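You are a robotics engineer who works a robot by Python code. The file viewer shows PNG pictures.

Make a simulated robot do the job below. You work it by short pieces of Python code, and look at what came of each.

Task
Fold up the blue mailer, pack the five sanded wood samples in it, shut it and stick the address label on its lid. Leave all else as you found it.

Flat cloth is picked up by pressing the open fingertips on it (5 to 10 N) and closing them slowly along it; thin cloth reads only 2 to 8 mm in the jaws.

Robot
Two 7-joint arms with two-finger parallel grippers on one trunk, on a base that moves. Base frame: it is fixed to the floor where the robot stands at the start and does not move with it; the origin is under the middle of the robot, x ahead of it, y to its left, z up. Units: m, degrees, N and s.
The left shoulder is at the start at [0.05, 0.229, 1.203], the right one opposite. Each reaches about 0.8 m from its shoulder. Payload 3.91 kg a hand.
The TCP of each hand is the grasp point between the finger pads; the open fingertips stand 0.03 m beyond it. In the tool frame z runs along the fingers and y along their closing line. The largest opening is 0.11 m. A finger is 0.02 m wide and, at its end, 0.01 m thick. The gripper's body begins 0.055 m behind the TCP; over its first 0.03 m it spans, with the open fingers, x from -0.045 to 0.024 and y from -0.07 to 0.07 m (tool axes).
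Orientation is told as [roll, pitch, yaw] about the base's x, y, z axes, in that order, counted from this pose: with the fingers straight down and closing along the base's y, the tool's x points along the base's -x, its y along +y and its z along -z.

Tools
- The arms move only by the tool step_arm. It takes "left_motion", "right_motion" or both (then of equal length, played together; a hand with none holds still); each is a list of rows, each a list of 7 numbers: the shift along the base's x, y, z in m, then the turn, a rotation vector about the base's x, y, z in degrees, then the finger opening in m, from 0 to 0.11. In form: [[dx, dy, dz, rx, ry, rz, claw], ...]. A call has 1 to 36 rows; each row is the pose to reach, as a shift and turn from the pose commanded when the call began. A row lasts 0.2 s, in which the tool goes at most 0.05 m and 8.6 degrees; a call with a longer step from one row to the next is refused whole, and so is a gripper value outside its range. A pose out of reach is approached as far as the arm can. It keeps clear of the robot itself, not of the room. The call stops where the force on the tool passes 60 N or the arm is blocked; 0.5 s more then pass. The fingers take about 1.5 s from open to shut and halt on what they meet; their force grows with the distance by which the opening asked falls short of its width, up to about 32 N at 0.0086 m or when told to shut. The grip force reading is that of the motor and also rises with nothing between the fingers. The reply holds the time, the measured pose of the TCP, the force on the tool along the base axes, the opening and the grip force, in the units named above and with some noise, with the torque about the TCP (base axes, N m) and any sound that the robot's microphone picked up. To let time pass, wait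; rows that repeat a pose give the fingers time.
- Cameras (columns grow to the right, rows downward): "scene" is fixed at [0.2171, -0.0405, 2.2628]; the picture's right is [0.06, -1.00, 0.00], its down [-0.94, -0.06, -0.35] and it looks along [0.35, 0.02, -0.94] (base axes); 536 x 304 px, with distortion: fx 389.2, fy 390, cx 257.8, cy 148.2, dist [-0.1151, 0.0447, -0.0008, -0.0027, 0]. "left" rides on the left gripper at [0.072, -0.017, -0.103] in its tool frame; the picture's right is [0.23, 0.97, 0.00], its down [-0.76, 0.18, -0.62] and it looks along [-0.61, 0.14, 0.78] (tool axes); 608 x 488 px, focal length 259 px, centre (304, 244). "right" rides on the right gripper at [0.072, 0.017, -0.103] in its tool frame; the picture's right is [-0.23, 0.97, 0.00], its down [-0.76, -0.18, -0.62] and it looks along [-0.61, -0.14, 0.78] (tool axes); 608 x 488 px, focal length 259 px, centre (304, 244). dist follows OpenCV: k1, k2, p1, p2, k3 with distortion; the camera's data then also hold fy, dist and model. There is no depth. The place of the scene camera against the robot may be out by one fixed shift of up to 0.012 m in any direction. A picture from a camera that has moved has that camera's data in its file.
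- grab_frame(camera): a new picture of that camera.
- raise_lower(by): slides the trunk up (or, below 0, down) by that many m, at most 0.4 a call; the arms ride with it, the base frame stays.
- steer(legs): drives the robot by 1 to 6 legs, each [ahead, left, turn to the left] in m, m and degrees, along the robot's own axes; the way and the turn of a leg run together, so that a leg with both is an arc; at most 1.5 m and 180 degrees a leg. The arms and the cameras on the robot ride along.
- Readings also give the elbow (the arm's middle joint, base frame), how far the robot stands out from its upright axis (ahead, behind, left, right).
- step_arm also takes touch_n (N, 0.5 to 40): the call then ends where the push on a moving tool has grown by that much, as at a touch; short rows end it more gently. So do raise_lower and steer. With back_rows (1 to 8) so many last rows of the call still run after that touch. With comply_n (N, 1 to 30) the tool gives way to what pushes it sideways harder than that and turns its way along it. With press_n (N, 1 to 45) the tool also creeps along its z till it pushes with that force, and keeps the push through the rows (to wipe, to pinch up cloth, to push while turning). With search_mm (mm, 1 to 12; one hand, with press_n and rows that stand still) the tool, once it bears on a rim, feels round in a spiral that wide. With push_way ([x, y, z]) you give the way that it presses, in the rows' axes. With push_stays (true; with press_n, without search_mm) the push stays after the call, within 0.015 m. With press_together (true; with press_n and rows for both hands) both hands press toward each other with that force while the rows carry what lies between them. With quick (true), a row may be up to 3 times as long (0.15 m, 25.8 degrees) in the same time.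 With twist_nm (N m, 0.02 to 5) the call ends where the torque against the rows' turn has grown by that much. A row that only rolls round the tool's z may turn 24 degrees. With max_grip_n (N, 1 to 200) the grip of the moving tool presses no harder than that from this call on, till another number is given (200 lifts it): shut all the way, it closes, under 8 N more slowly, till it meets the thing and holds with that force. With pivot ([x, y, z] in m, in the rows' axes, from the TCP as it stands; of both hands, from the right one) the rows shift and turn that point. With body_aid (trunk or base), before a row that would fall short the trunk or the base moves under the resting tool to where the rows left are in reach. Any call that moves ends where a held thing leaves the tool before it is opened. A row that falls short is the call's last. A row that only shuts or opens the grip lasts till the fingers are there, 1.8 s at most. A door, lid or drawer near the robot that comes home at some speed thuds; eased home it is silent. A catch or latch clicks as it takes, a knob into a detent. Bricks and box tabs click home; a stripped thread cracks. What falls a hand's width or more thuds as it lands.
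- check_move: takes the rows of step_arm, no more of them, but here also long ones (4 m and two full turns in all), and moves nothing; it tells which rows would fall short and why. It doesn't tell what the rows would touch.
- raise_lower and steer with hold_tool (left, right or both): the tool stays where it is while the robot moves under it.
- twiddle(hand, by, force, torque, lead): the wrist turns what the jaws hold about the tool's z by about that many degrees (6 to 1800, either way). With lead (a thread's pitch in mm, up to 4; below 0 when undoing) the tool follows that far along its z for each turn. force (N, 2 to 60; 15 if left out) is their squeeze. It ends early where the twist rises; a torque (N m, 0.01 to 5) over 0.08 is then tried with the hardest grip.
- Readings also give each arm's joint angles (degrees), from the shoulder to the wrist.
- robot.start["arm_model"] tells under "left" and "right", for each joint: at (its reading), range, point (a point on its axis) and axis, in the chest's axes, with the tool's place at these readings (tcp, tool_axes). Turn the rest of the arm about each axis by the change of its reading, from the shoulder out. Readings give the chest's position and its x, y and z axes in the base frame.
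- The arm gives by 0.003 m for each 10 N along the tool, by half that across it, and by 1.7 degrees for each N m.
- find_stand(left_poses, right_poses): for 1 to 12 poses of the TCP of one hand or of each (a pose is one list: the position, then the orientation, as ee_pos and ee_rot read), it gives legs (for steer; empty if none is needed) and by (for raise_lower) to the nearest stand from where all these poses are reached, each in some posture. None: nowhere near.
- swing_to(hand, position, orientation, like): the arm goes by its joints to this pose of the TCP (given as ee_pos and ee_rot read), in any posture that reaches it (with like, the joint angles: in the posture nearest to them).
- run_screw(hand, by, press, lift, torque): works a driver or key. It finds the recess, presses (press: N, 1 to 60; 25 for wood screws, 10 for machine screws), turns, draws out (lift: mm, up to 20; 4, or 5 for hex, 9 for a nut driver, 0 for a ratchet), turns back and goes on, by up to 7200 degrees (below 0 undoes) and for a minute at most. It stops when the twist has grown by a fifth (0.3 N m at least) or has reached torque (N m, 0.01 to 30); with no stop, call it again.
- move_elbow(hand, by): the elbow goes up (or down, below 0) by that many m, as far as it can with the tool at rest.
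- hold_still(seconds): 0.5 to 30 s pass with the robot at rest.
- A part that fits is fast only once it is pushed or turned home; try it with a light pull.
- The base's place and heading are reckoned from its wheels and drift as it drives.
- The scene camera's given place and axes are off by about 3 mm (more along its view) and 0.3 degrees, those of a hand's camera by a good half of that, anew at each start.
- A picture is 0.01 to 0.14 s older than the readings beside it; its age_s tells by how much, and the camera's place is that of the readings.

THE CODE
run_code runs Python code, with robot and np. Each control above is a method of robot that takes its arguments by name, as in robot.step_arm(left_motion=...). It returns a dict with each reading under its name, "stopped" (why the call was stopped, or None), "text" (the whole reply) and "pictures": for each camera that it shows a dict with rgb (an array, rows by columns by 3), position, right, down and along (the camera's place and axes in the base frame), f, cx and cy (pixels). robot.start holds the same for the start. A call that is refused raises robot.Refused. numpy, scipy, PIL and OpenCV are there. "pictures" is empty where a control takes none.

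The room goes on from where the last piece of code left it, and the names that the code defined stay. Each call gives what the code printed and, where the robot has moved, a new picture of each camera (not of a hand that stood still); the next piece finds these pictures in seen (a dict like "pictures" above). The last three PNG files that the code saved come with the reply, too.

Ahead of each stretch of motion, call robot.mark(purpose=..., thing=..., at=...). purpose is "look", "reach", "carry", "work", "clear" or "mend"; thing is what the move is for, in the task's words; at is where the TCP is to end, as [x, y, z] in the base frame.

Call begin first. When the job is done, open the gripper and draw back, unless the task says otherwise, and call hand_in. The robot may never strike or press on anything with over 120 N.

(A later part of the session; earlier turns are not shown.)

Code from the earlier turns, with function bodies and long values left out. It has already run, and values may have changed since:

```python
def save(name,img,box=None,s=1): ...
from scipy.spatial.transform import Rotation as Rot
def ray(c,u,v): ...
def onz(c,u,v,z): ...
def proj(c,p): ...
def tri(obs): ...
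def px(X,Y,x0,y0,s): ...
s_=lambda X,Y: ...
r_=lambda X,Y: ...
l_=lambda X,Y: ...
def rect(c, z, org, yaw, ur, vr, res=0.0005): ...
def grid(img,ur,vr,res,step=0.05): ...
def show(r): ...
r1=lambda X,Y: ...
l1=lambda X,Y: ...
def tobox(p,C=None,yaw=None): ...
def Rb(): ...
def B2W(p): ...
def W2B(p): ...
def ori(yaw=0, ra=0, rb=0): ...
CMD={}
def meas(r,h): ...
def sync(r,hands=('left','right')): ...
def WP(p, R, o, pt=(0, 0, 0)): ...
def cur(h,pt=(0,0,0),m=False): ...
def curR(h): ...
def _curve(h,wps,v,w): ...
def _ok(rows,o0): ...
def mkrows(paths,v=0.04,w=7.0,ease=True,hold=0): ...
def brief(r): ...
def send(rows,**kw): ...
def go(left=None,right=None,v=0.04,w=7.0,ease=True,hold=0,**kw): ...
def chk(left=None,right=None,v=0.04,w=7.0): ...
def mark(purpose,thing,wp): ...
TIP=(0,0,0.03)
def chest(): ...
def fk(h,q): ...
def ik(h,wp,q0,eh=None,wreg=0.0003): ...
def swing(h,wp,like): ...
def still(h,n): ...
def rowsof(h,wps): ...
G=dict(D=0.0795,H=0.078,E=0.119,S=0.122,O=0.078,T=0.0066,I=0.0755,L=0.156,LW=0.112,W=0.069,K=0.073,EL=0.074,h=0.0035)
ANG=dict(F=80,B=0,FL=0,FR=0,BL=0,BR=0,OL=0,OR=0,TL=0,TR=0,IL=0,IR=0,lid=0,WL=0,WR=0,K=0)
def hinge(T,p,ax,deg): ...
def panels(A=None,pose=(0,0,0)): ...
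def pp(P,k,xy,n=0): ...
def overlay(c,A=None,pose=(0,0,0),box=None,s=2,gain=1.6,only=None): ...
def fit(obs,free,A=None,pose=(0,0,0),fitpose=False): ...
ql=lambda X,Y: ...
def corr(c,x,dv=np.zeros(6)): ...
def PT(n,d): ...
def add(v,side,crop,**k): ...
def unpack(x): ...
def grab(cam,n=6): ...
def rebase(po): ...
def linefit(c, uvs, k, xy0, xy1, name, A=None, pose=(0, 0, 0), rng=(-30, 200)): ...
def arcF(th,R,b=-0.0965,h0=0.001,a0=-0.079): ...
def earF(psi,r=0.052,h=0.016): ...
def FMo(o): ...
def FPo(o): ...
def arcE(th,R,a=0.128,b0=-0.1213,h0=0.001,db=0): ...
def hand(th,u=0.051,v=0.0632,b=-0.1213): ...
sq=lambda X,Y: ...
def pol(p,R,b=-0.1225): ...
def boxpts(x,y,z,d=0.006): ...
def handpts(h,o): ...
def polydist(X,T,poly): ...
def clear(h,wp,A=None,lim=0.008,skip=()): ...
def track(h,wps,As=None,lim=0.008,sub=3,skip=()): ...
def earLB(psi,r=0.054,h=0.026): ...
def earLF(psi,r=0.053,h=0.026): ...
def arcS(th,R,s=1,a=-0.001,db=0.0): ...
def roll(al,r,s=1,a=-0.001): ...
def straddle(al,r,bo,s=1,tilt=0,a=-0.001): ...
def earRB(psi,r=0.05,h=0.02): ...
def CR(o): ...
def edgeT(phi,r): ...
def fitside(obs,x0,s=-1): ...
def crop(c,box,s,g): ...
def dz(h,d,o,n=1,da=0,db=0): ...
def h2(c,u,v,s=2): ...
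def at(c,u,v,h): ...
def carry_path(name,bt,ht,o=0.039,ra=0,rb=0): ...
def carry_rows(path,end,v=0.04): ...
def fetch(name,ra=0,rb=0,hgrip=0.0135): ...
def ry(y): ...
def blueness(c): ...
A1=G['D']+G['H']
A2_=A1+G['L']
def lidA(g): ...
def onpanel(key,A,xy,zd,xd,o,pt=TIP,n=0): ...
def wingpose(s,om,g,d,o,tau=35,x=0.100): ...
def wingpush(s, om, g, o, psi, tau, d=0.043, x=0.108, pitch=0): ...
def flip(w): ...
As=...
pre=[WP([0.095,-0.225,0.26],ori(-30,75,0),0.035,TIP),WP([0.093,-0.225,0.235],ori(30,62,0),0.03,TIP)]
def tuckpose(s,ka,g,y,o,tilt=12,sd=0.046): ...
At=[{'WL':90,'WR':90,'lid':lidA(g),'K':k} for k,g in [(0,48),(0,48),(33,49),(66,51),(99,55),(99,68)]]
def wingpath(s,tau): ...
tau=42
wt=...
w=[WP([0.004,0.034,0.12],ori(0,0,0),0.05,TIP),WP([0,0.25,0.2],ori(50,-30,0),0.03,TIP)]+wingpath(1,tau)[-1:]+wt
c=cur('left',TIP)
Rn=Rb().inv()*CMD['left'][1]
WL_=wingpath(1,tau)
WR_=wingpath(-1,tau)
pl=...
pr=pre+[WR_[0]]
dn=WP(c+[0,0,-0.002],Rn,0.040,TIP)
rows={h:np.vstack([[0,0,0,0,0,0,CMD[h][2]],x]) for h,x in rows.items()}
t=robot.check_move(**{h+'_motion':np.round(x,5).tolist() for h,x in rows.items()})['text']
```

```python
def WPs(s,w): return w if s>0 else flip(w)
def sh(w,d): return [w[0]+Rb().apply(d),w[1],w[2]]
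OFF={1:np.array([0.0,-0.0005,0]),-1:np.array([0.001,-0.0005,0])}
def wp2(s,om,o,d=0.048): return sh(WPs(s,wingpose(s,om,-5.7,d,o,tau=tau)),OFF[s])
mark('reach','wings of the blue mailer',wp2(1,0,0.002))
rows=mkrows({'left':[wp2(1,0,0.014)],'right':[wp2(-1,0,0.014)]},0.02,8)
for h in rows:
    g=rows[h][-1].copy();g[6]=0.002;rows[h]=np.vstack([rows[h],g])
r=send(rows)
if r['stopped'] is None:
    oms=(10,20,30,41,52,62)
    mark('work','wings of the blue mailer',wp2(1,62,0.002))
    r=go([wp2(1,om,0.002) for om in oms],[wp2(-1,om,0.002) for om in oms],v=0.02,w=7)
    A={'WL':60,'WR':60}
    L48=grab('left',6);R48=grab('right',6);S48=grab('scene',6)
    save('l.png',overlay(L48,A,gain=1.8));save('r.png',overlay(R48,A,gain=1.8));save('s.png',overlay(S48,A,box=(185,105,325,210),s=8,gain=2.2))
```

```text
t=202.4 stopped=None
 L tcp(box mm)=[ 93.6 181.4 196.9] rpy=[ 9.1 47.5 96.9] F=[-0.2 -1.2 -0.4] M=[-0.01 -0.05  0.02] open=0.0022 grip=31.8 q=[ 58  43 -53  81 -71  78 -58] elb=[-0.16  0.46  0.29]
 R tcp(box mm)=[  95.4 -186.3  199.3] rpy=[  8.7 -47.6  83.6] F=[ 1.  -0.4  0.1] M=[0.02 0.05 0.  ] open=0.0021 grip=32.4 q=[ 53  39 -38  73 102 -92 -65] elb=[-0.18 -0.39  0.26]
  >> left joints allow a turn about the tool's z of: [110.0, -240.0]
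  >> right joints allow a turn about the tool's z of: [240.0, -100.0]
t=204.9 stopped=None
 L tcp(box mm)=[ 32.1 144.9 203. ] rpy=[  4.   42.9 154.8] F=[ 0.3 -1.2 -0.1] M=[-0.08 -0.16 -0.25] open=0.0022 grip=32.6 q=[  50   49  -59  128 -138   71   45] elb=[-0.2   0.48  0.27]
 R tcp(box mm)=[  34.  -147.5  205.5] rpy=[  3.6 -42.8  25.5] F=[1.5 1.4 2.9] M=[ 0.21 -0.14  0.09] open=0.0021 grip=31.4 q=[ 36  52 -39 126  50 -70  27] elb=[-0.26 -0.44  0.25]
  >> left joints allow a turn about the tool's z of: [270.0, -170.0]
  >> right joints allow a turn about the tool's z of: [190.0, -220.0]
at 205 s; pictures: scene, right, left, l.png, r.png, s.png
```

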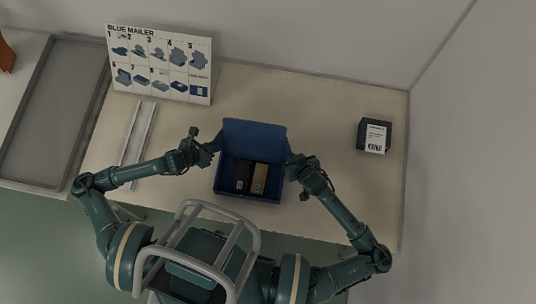

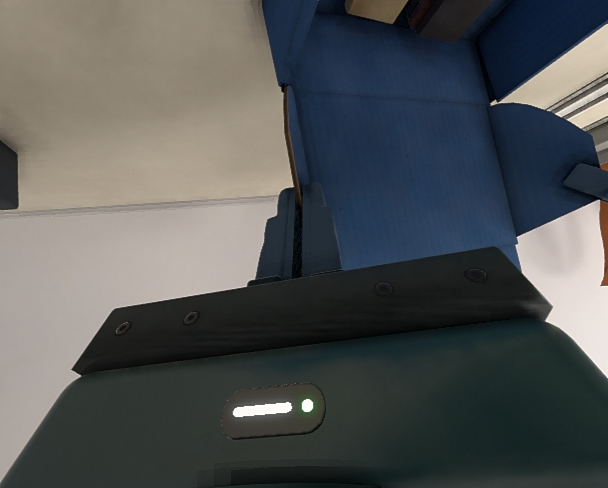

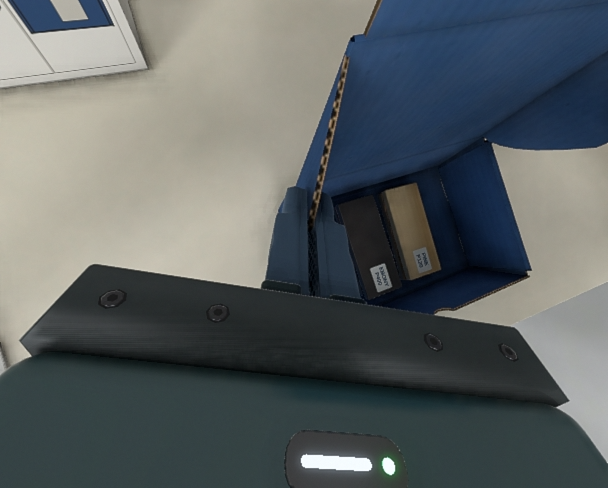

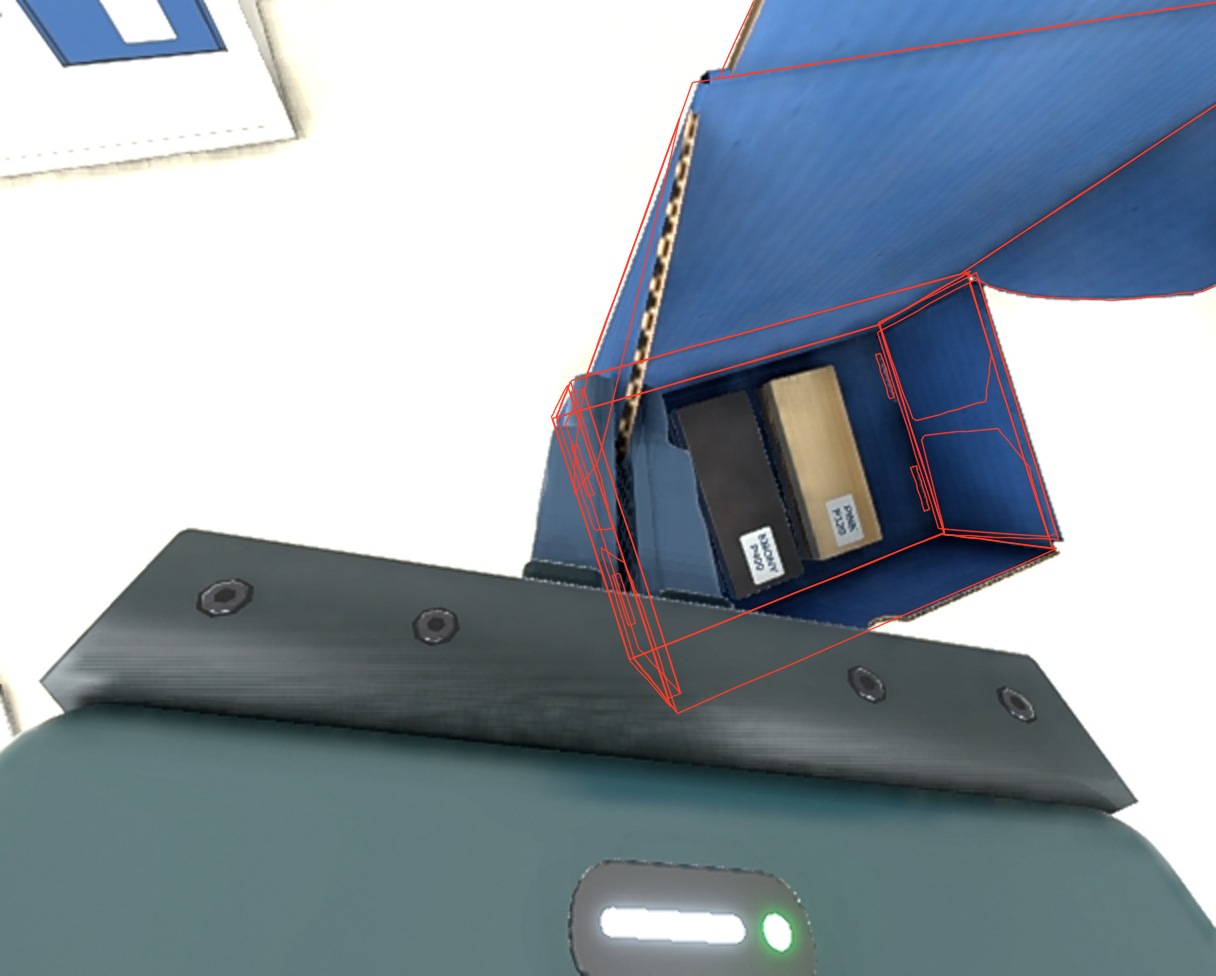

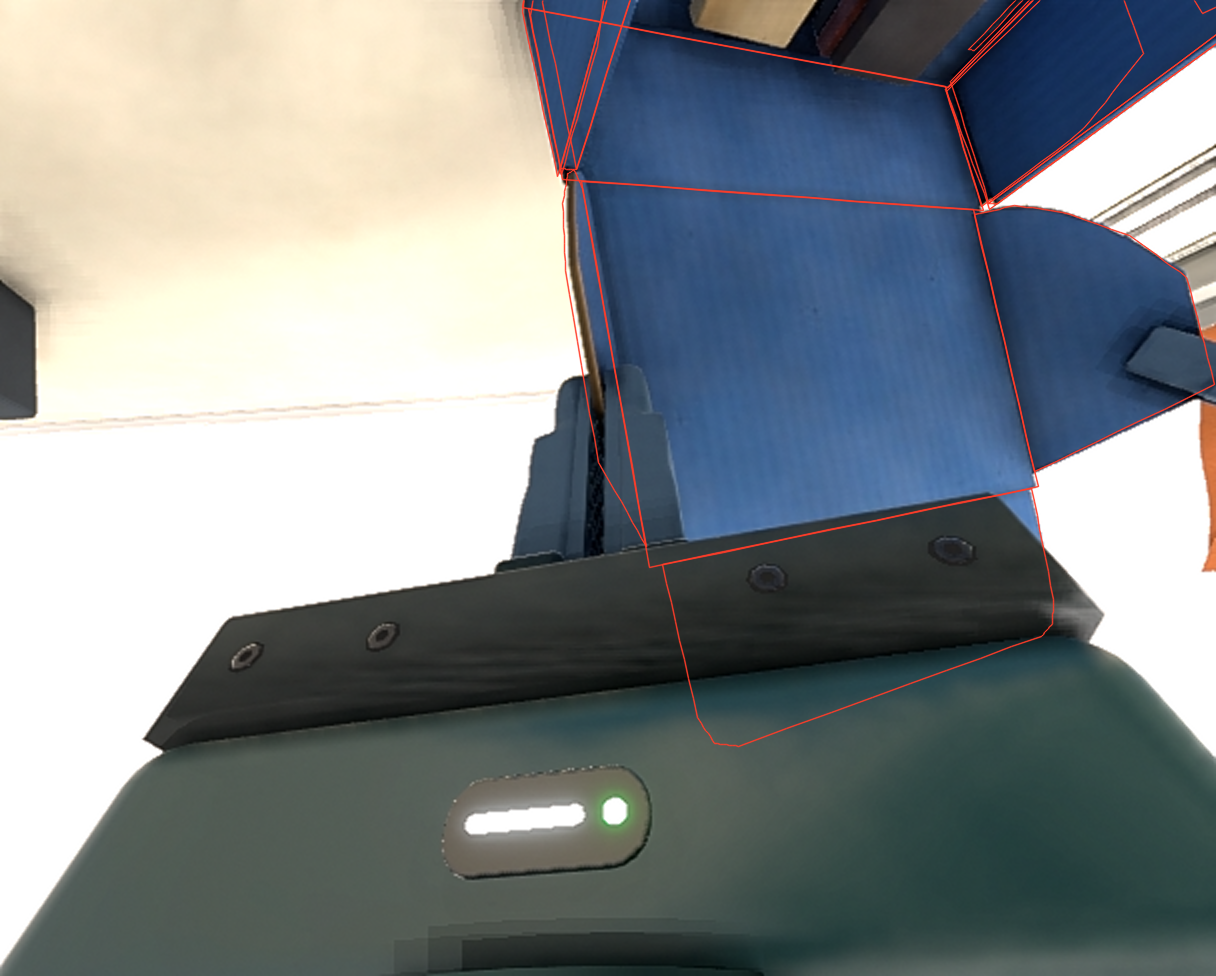

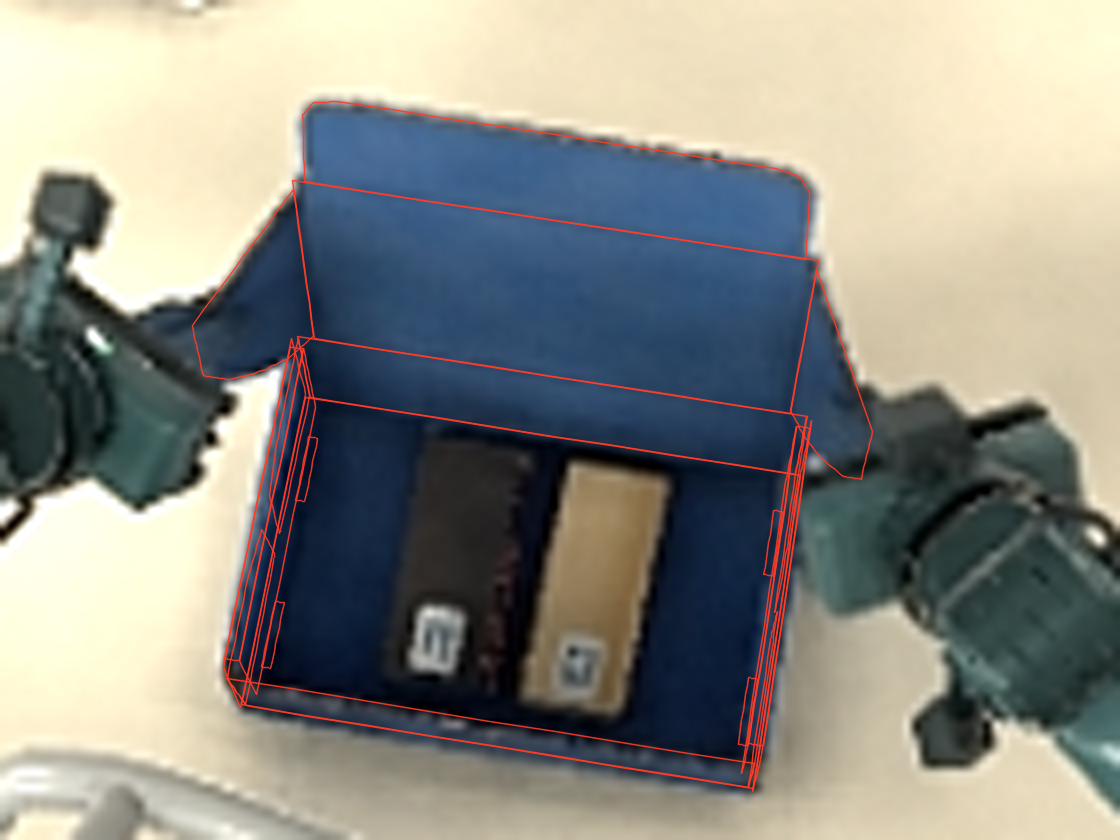

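```python
dd=0.048-0.01*np.sin(np.radians(tau));xx=0.1+0.01*np.cos(np.radians(tau))
def wq(s,om,g,o,psi,pi,ta=tau,d=None): return sh(WPs(s,wingpush(s,om,g,o,psi,ta,d=d or dd,x=xx,pitch=pi)),OFF[s])
ST=[(68,-5.7,0.012,59,5.7),(78,-5.7,0.022,53,5.5),(88,-5,0.028,46,5),(98,-4,0.03,38,4)]
mark('work','wings of the blue mailer',wq(1,*ST[-1]))
r=go([wq(1,*s_) for s_ in ST],[wq(-1,*s_) for s_ in ST],v=0.012,w=6)
A={'WL':98,'WR':98,'lid':lidA(-4)}
L49=grab('left',6);R49=grab('right',6);S49=grab('scene',6)
save('l.png',overlay(L49,A,gain=1.8));save('r.png',overlay(R49,A,gain=1.8));save('s.png',overlay(S49,A,box=(185,105,325,210),s=8,gain=2.2))
```

```text
t=206.7 stopped=None
 L tcp(box mm)=[ 20.2 122.2 202.4] rpy=[  4.8  45.3 131.8] F=[ 0.7  1.5 -0.3] M=[ 0.07 -0.01  0.07] open=0.0301 grip=0.8 q=[  51   52  -59  124 -118   56   17] elb=[-0.2   0.49  0.29]
 R tcp(box mm)=[  22.3 -124.4  205.7] rpy=[  4.5 -45.1  48.7] F=[ 0.9 -2.   0.2] M=[-0.05 -0.03 -0.05] open=0.0297 grip=0.1 q=[ 37  53 -39 121  72 -62  -2] elb=[-0.26 -0.44  0.25]
  >> left joints allow a turn about the tool's z of: [200.0, -200.0]
  >> right joints allow a turn about the tool's z of: [210.0, -170.0]
at 207 s; pictures: scene, right, left, l.png, r.png, s.png
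```

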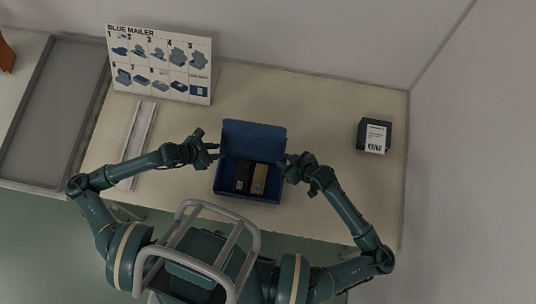

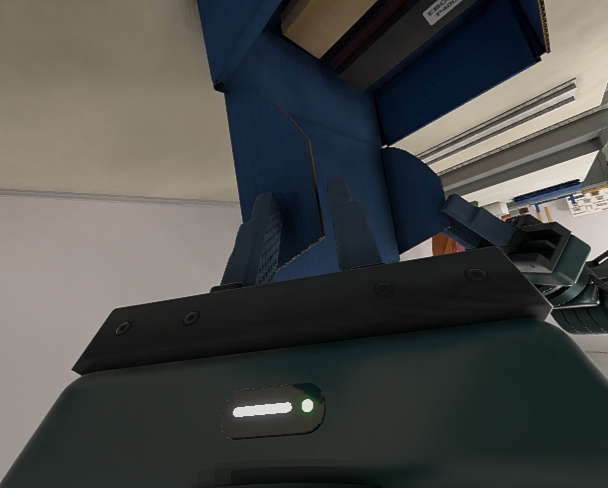

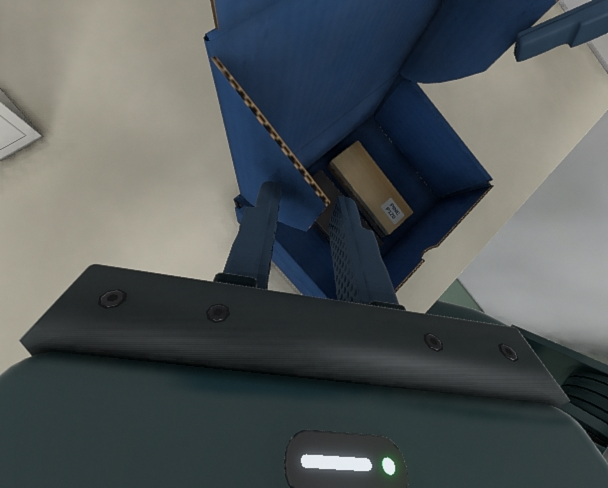

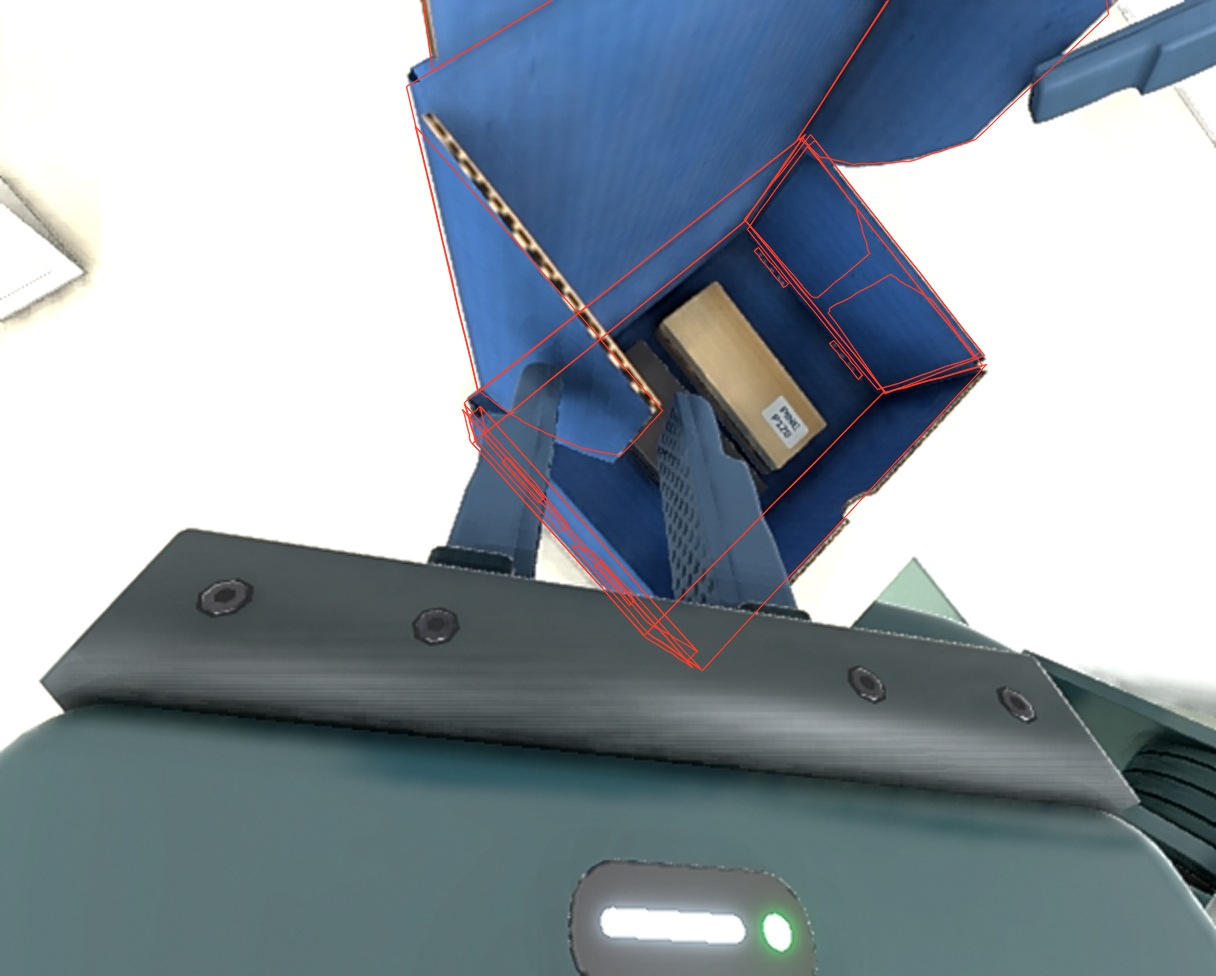

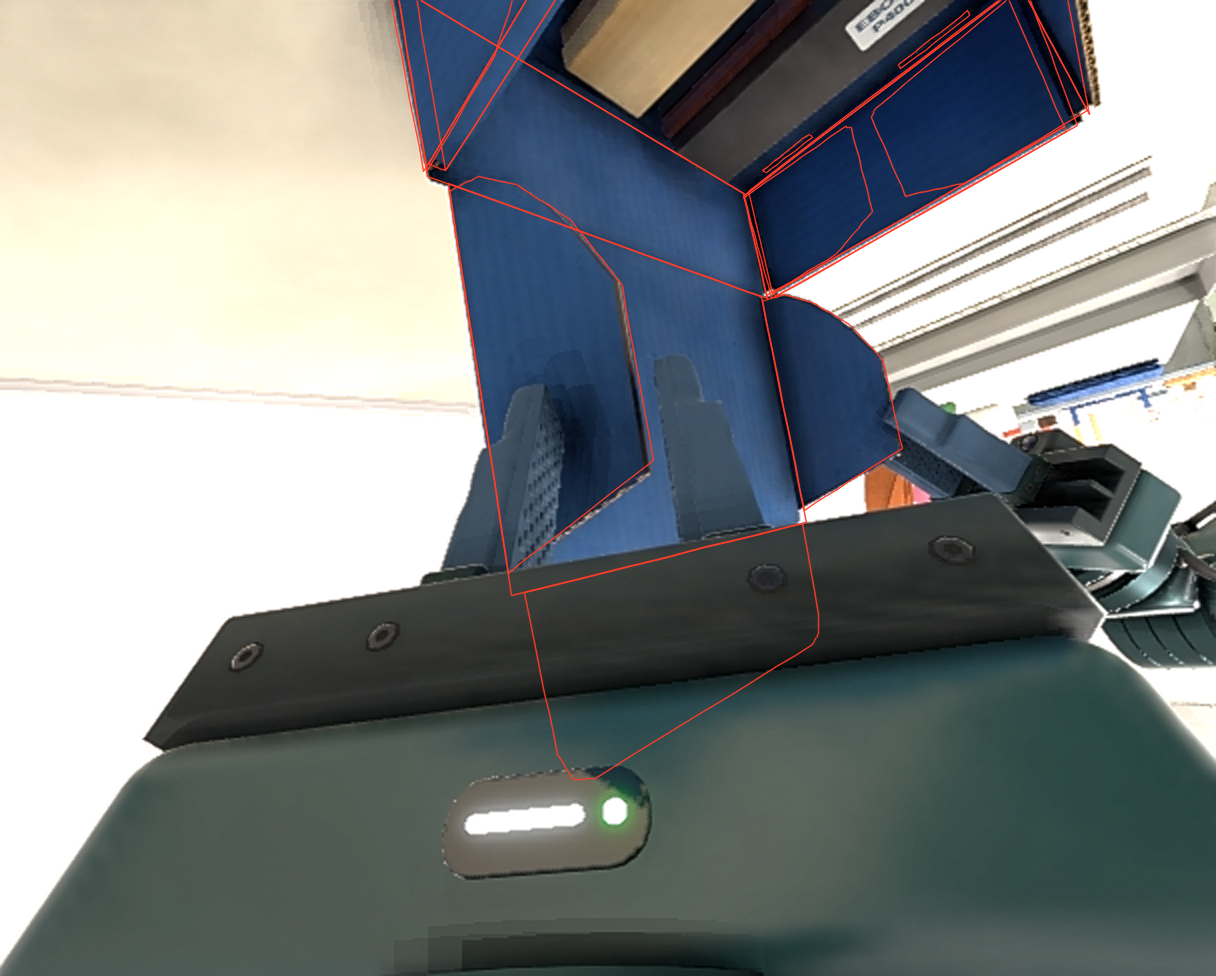

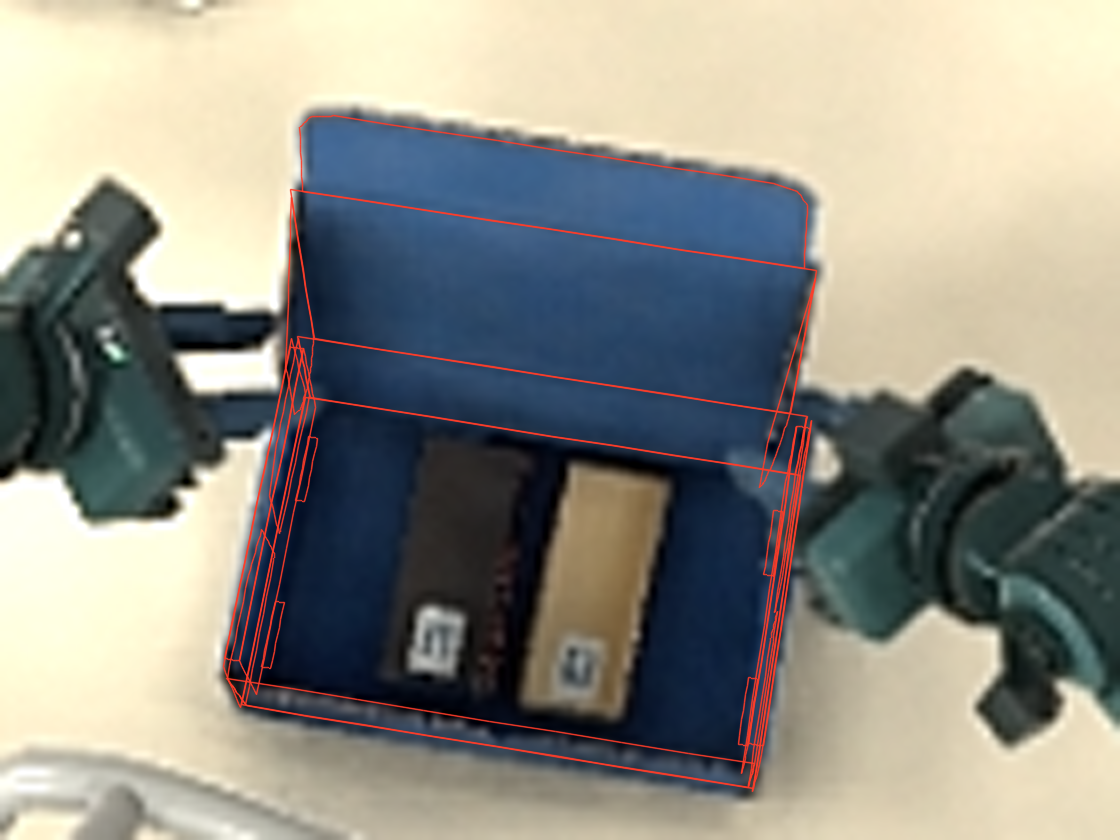

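```python
rebase((-0.0036,0,0))
A={'WL':97,'WR':97,'lid':lidA(-5.2)}
P=panels(A)
for s,h,k in ((1,'left','WL'),(-1,'right','WR')):
    o=CMD[h][2];pt=(0.01,-o/2,0.03) if s>0 else (-0.01,-o/2,0.03)
    T=P[k][0];q=(cur(h,pt)-T[:3,3])@T[:3,:3];print(h,'x %.4f d %.4f n %.4f'%(q[0]-A1,abs(q[1])-G['LW'],q[2]))
def wq2(s,om,g,B,o,psi,pi,ta=tau,d=0.0405,x=0.1074):
    k='WL' if s>0 else 'WR';P=panels({k:om,'B':B,'lid':g+90-B})
    R=Rot.from_euler('y',pi,degrees=True)*Rot.from_euler('z',s*psi,degrees=True)*ori(s*90,-s*(90-ta),0)
    return sh(WPs(s,WP(pp(P,k,(A1+x,s*(G['LW']+d)),-0.0015)[0],R,o,(0.01,-s*o/2,0.03))),[0,OFF[s][1],0])
TL=[(98,6,88.5,0.03,33,3.5),(98,20,90,0.03,26,2.5),(98,35,90,0.03,18,1),(97,50,90,0.03,11,0)]
At_=[{'WL':om,'WR':om,'B':B,'lid':g+90-B} for om,g,B,_,_,_ in TL]
wl=[wq2(1,*t) for t in TL];wr=[wq2(-1,*t) for t in TL]
track('left',wl,At_,lim=0.02,sub=1);track('right',wr,At_,lim=0.02,sub=1)
r=chk(wl,wr,v=0.012,w=6)
```

```text
{'C': array([0.624 , 0.0124, 0.799 ]), 'yaw': np.float64(-5.905328441932509)}
left x 0.1069 d 0.0401 n -0.0001
right x 0.1070 d 0.0389 n -0.0010
0 [  50   55  -60  126 -115   53   10]  1.0:f+/WL 4,f-/WL 1
1 [  47   59  -61  127 -110   48    0]  1.0:f+/WL 1,f-/WL 1
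2 [  44   61  -63  126 -103   44  -15]  1.0:f+/WL 1,f-/WL 1
3 [ 41  61 -65 123 -97  42 -30]  1.0:f+/WL 5,f-/WL 1
0 [ 33  57 -38 123  76 -59  -9]  1.0:f+/WR 3,f-/WR 2
1 [ 28  60 -37 124  82 -56 -20]  1.0:f+/WR 1,f-/WR 2
2 [ 24  61 -37 122  89 -54 -35]  1.0:f+/WR 2,f-/WR 2
3 [ 21  60 -38 118  93 -55 -48]  1.0:f+/WR 5,f-/WR 2
11 rows: every row is in reach
at 207 s; pictures: scene
```

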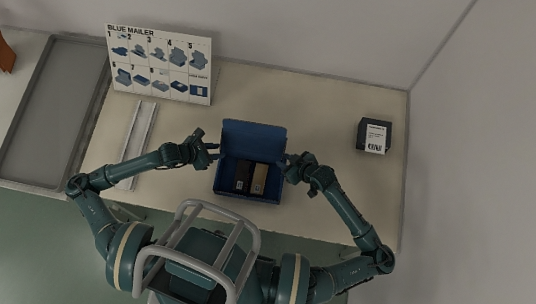

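```python
TL=[(98,5,88.5,0.034,34,3.5),(98,15,89.5,0.037,29,3),(98,26,90,0.037,23,2)]
wl=[wq2(1,*t,d=0.040) for t in TL];wr=[wq2(-1,*t,d=0.039) for t in TL]
mark('work','lid of the blue mailer',wq2(1,97,50,90,0.037,11,0))
r=go(wl,wr,v=0.011,w=6)
A={'WL':97,'WR':97,'B':90,'lid':26}
L50=grab('left',6);R50=grab('right',6);S50=grab('scene',6)
save('l.png',overlay(L50,A,gain=1.8));save('r.png',overlay(R50,A,gain=1.8));save('s.png',overlay(S50,A,box=(185,105,325,210),s=8,gain=2.2))
```

```text
t=208.5 stopped=None
 L tcp(box mm)=[-31.9 127.7 170.6] rpy=[  3.1  47.1 115.5] F=[ 1.3 -0.9 -0.5] M=[ 0.    0.   -0.01] open=0.0370 grip=0.1 q=[  45   60  -62  128 -108   46   -4] elb=[-0.23  0.52  0.29]
 R tcp(box mm)=[ -31.6 -128.4  173.4] rpy=[  2.7 -46.8  64.8] F=[ 0.2 -0.3 -0.5] M=[ 0.01 -0.01  0.02] open=0.0372 grip=0.1 q=[ 27  61 -38 124  84 -55 -24] elb=[-0.3  -0.47  0.27]
  >> left joints allow a turn about the tool's z of: [170.0, -210.0]
  >> right joints allow a turn about the tool's z of: [200.0, -140.0]
at 208 s; pictures: scene, right, left, l.png, r.png, s.png
```

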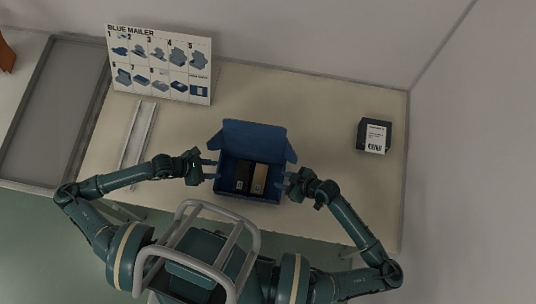

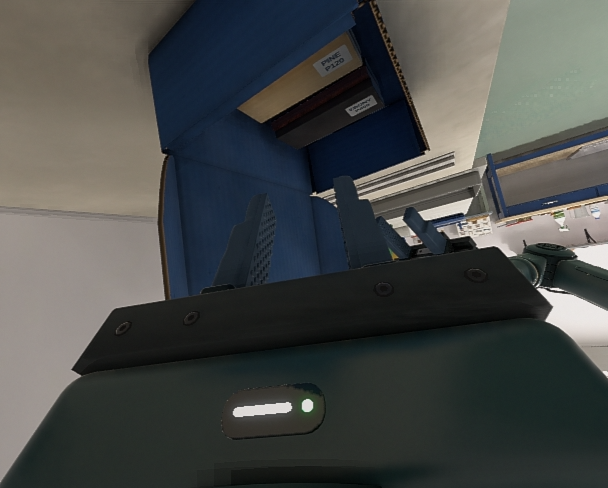

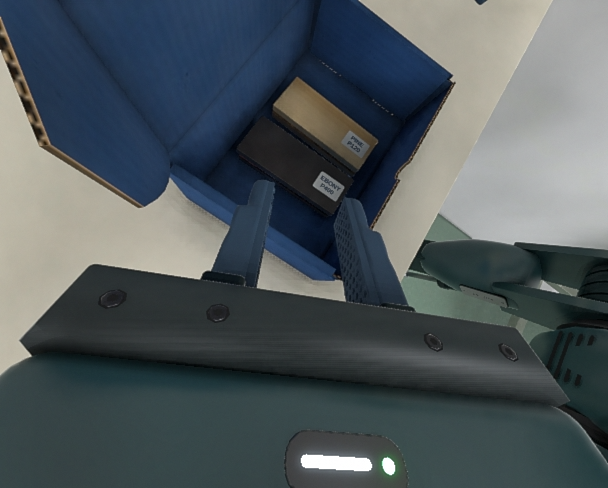

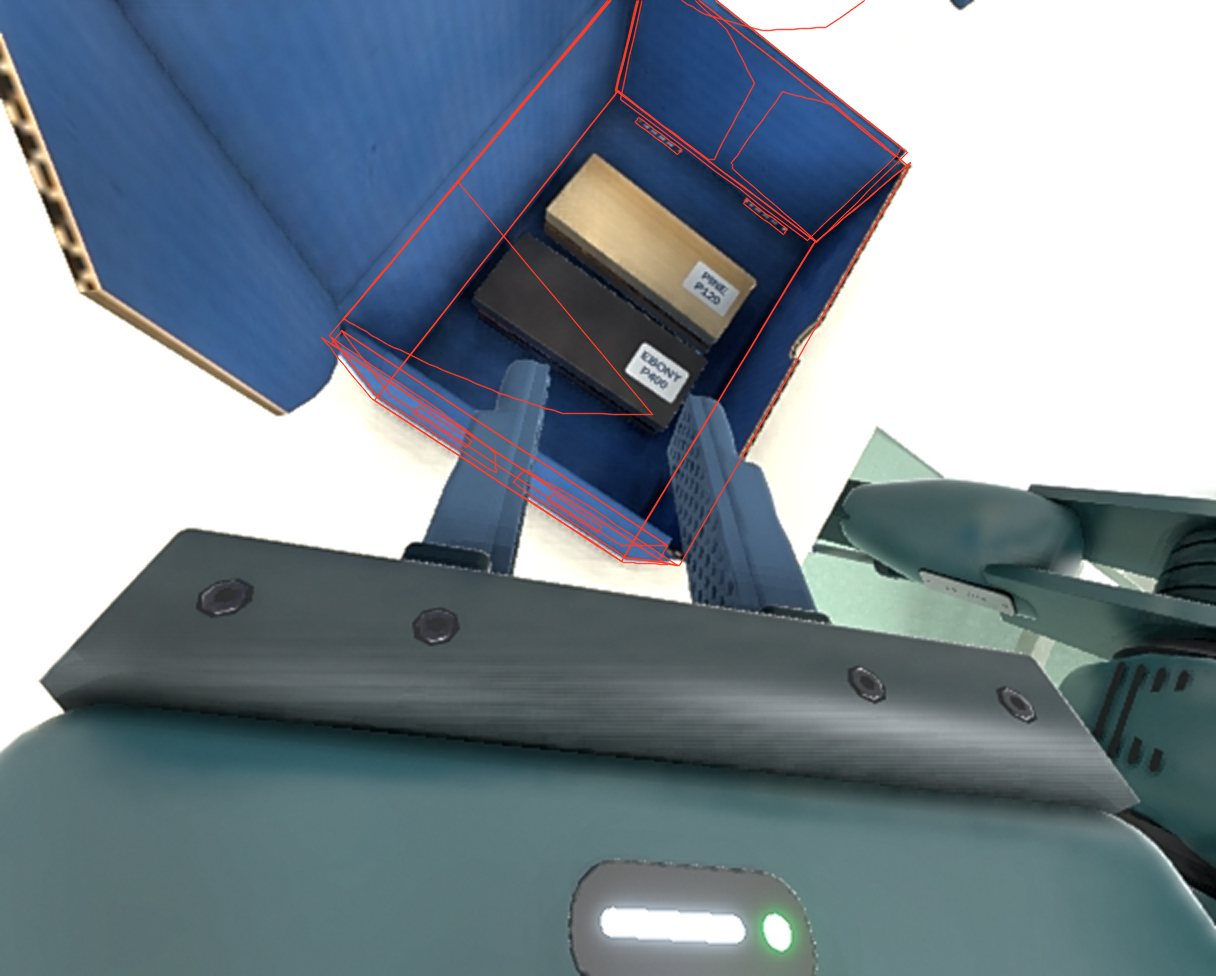

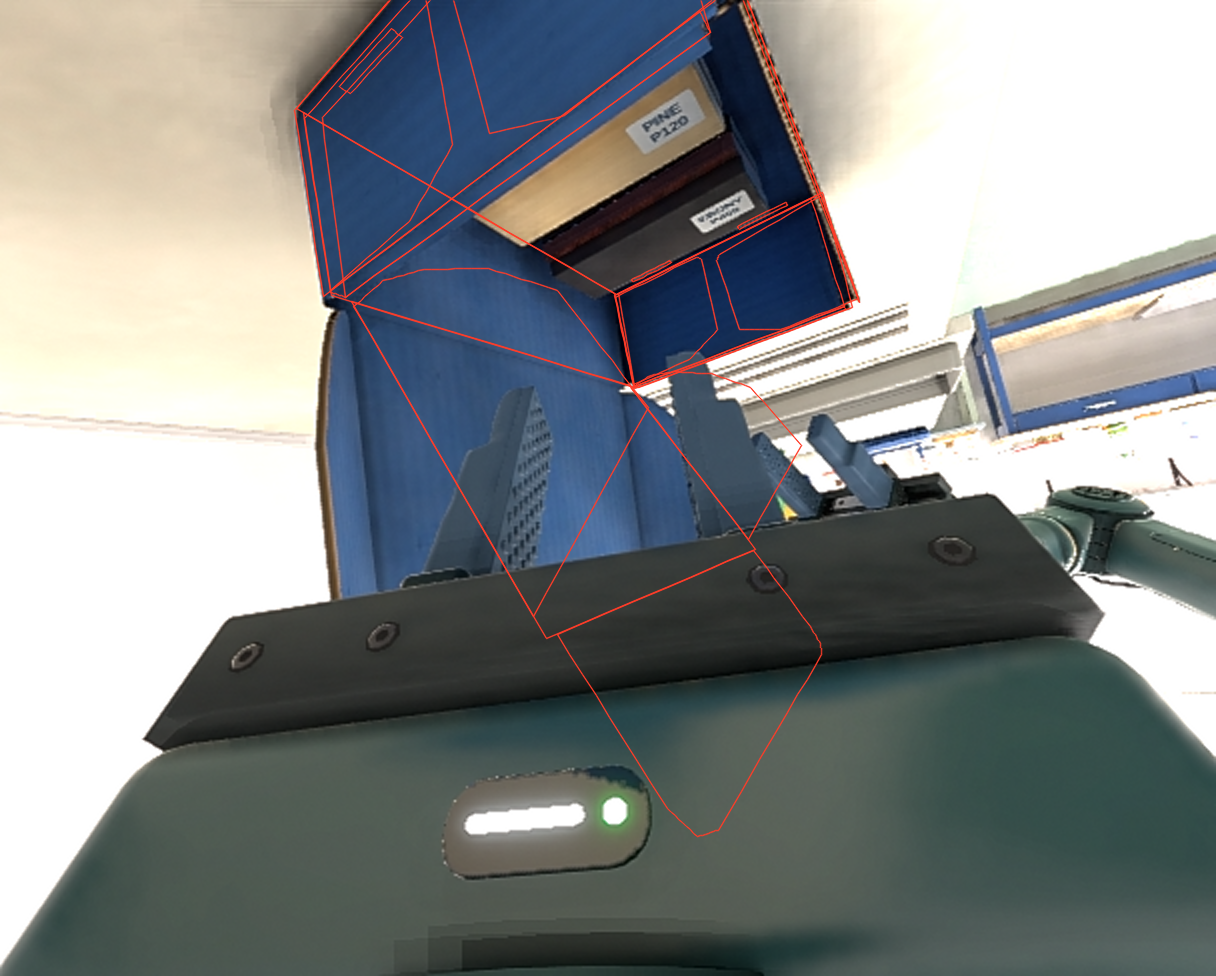

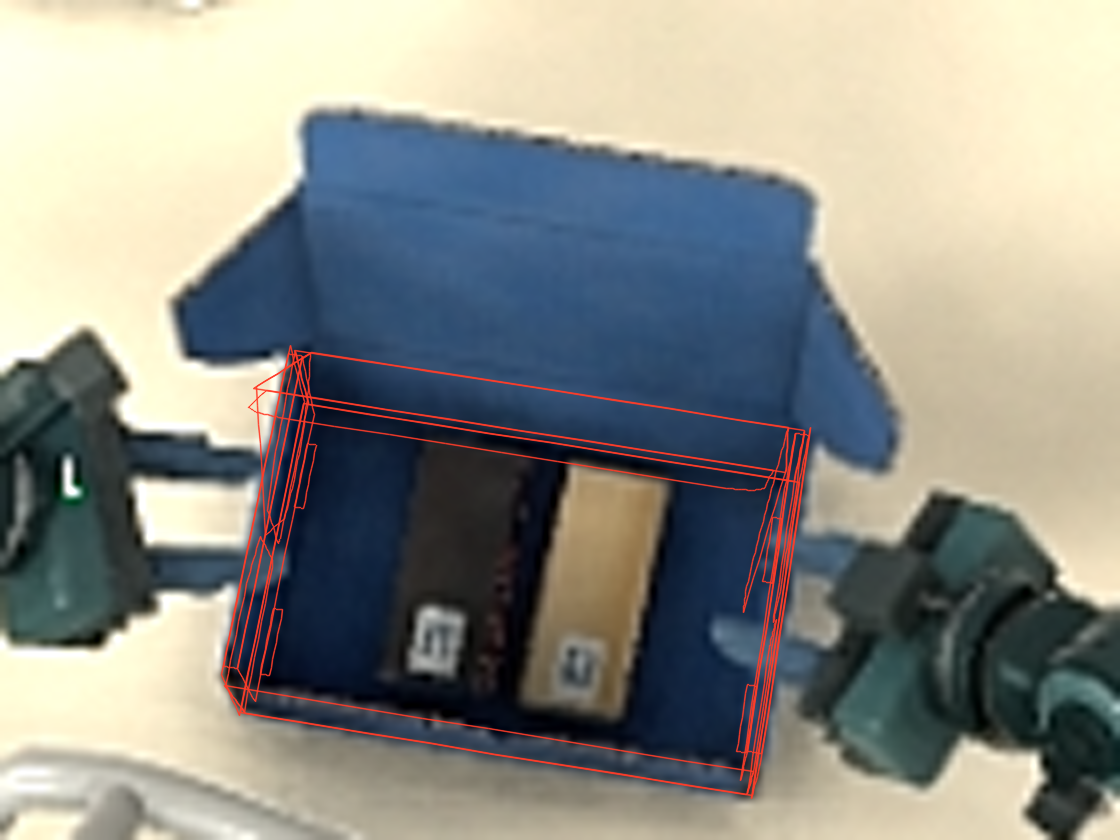

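```python
ANG.update({'lid':-2.5,'B':87.5})
Wc=G['LW']+G['W']
obs=[('WL',(A2_-.034,Wc),h2(L50,88,288)),('WL',(A1+.07,Wc),h2(L50,285,413)),('WL',(A2_-.034,Wc),(S50,*px(171,302,185,105,8))),('WR',(A2_-.034,-Wc),(S50,*px(899,428,185,105,8))),('WR',(A1+.07,-Wc),(S50,*px(889,468,185,105,8))),('K',(A2_+.073,0.09),(S50,*px(326,110,185,105,8))),('K',(A2_+.073,-0.09),(S50,*px(780,178,185,105,8)))]
A,_=fit(obs,['WL','WR','lid'],{'WL':47,'WR':47})
save('l.png',overlay(L50,A,gain=1.8));save('r.png',overlay(R50,A,gain=1.8));save('s.png',overlay(S50,A,box=(185,105,325,210),s=8,gain=2.2))
```

```text
{'WL': 51.2, 'WR': 49.4, 'lid': -4.9} [0 0 0] res [ 1.   0.2 -1.8 -0.1  0.5  0.8 -0.1 -1.2 -0.5  0.2  1.5 -1.9 -0.5 -2. ]
at 208 s; pictures: l.png, r.png, s.png
```

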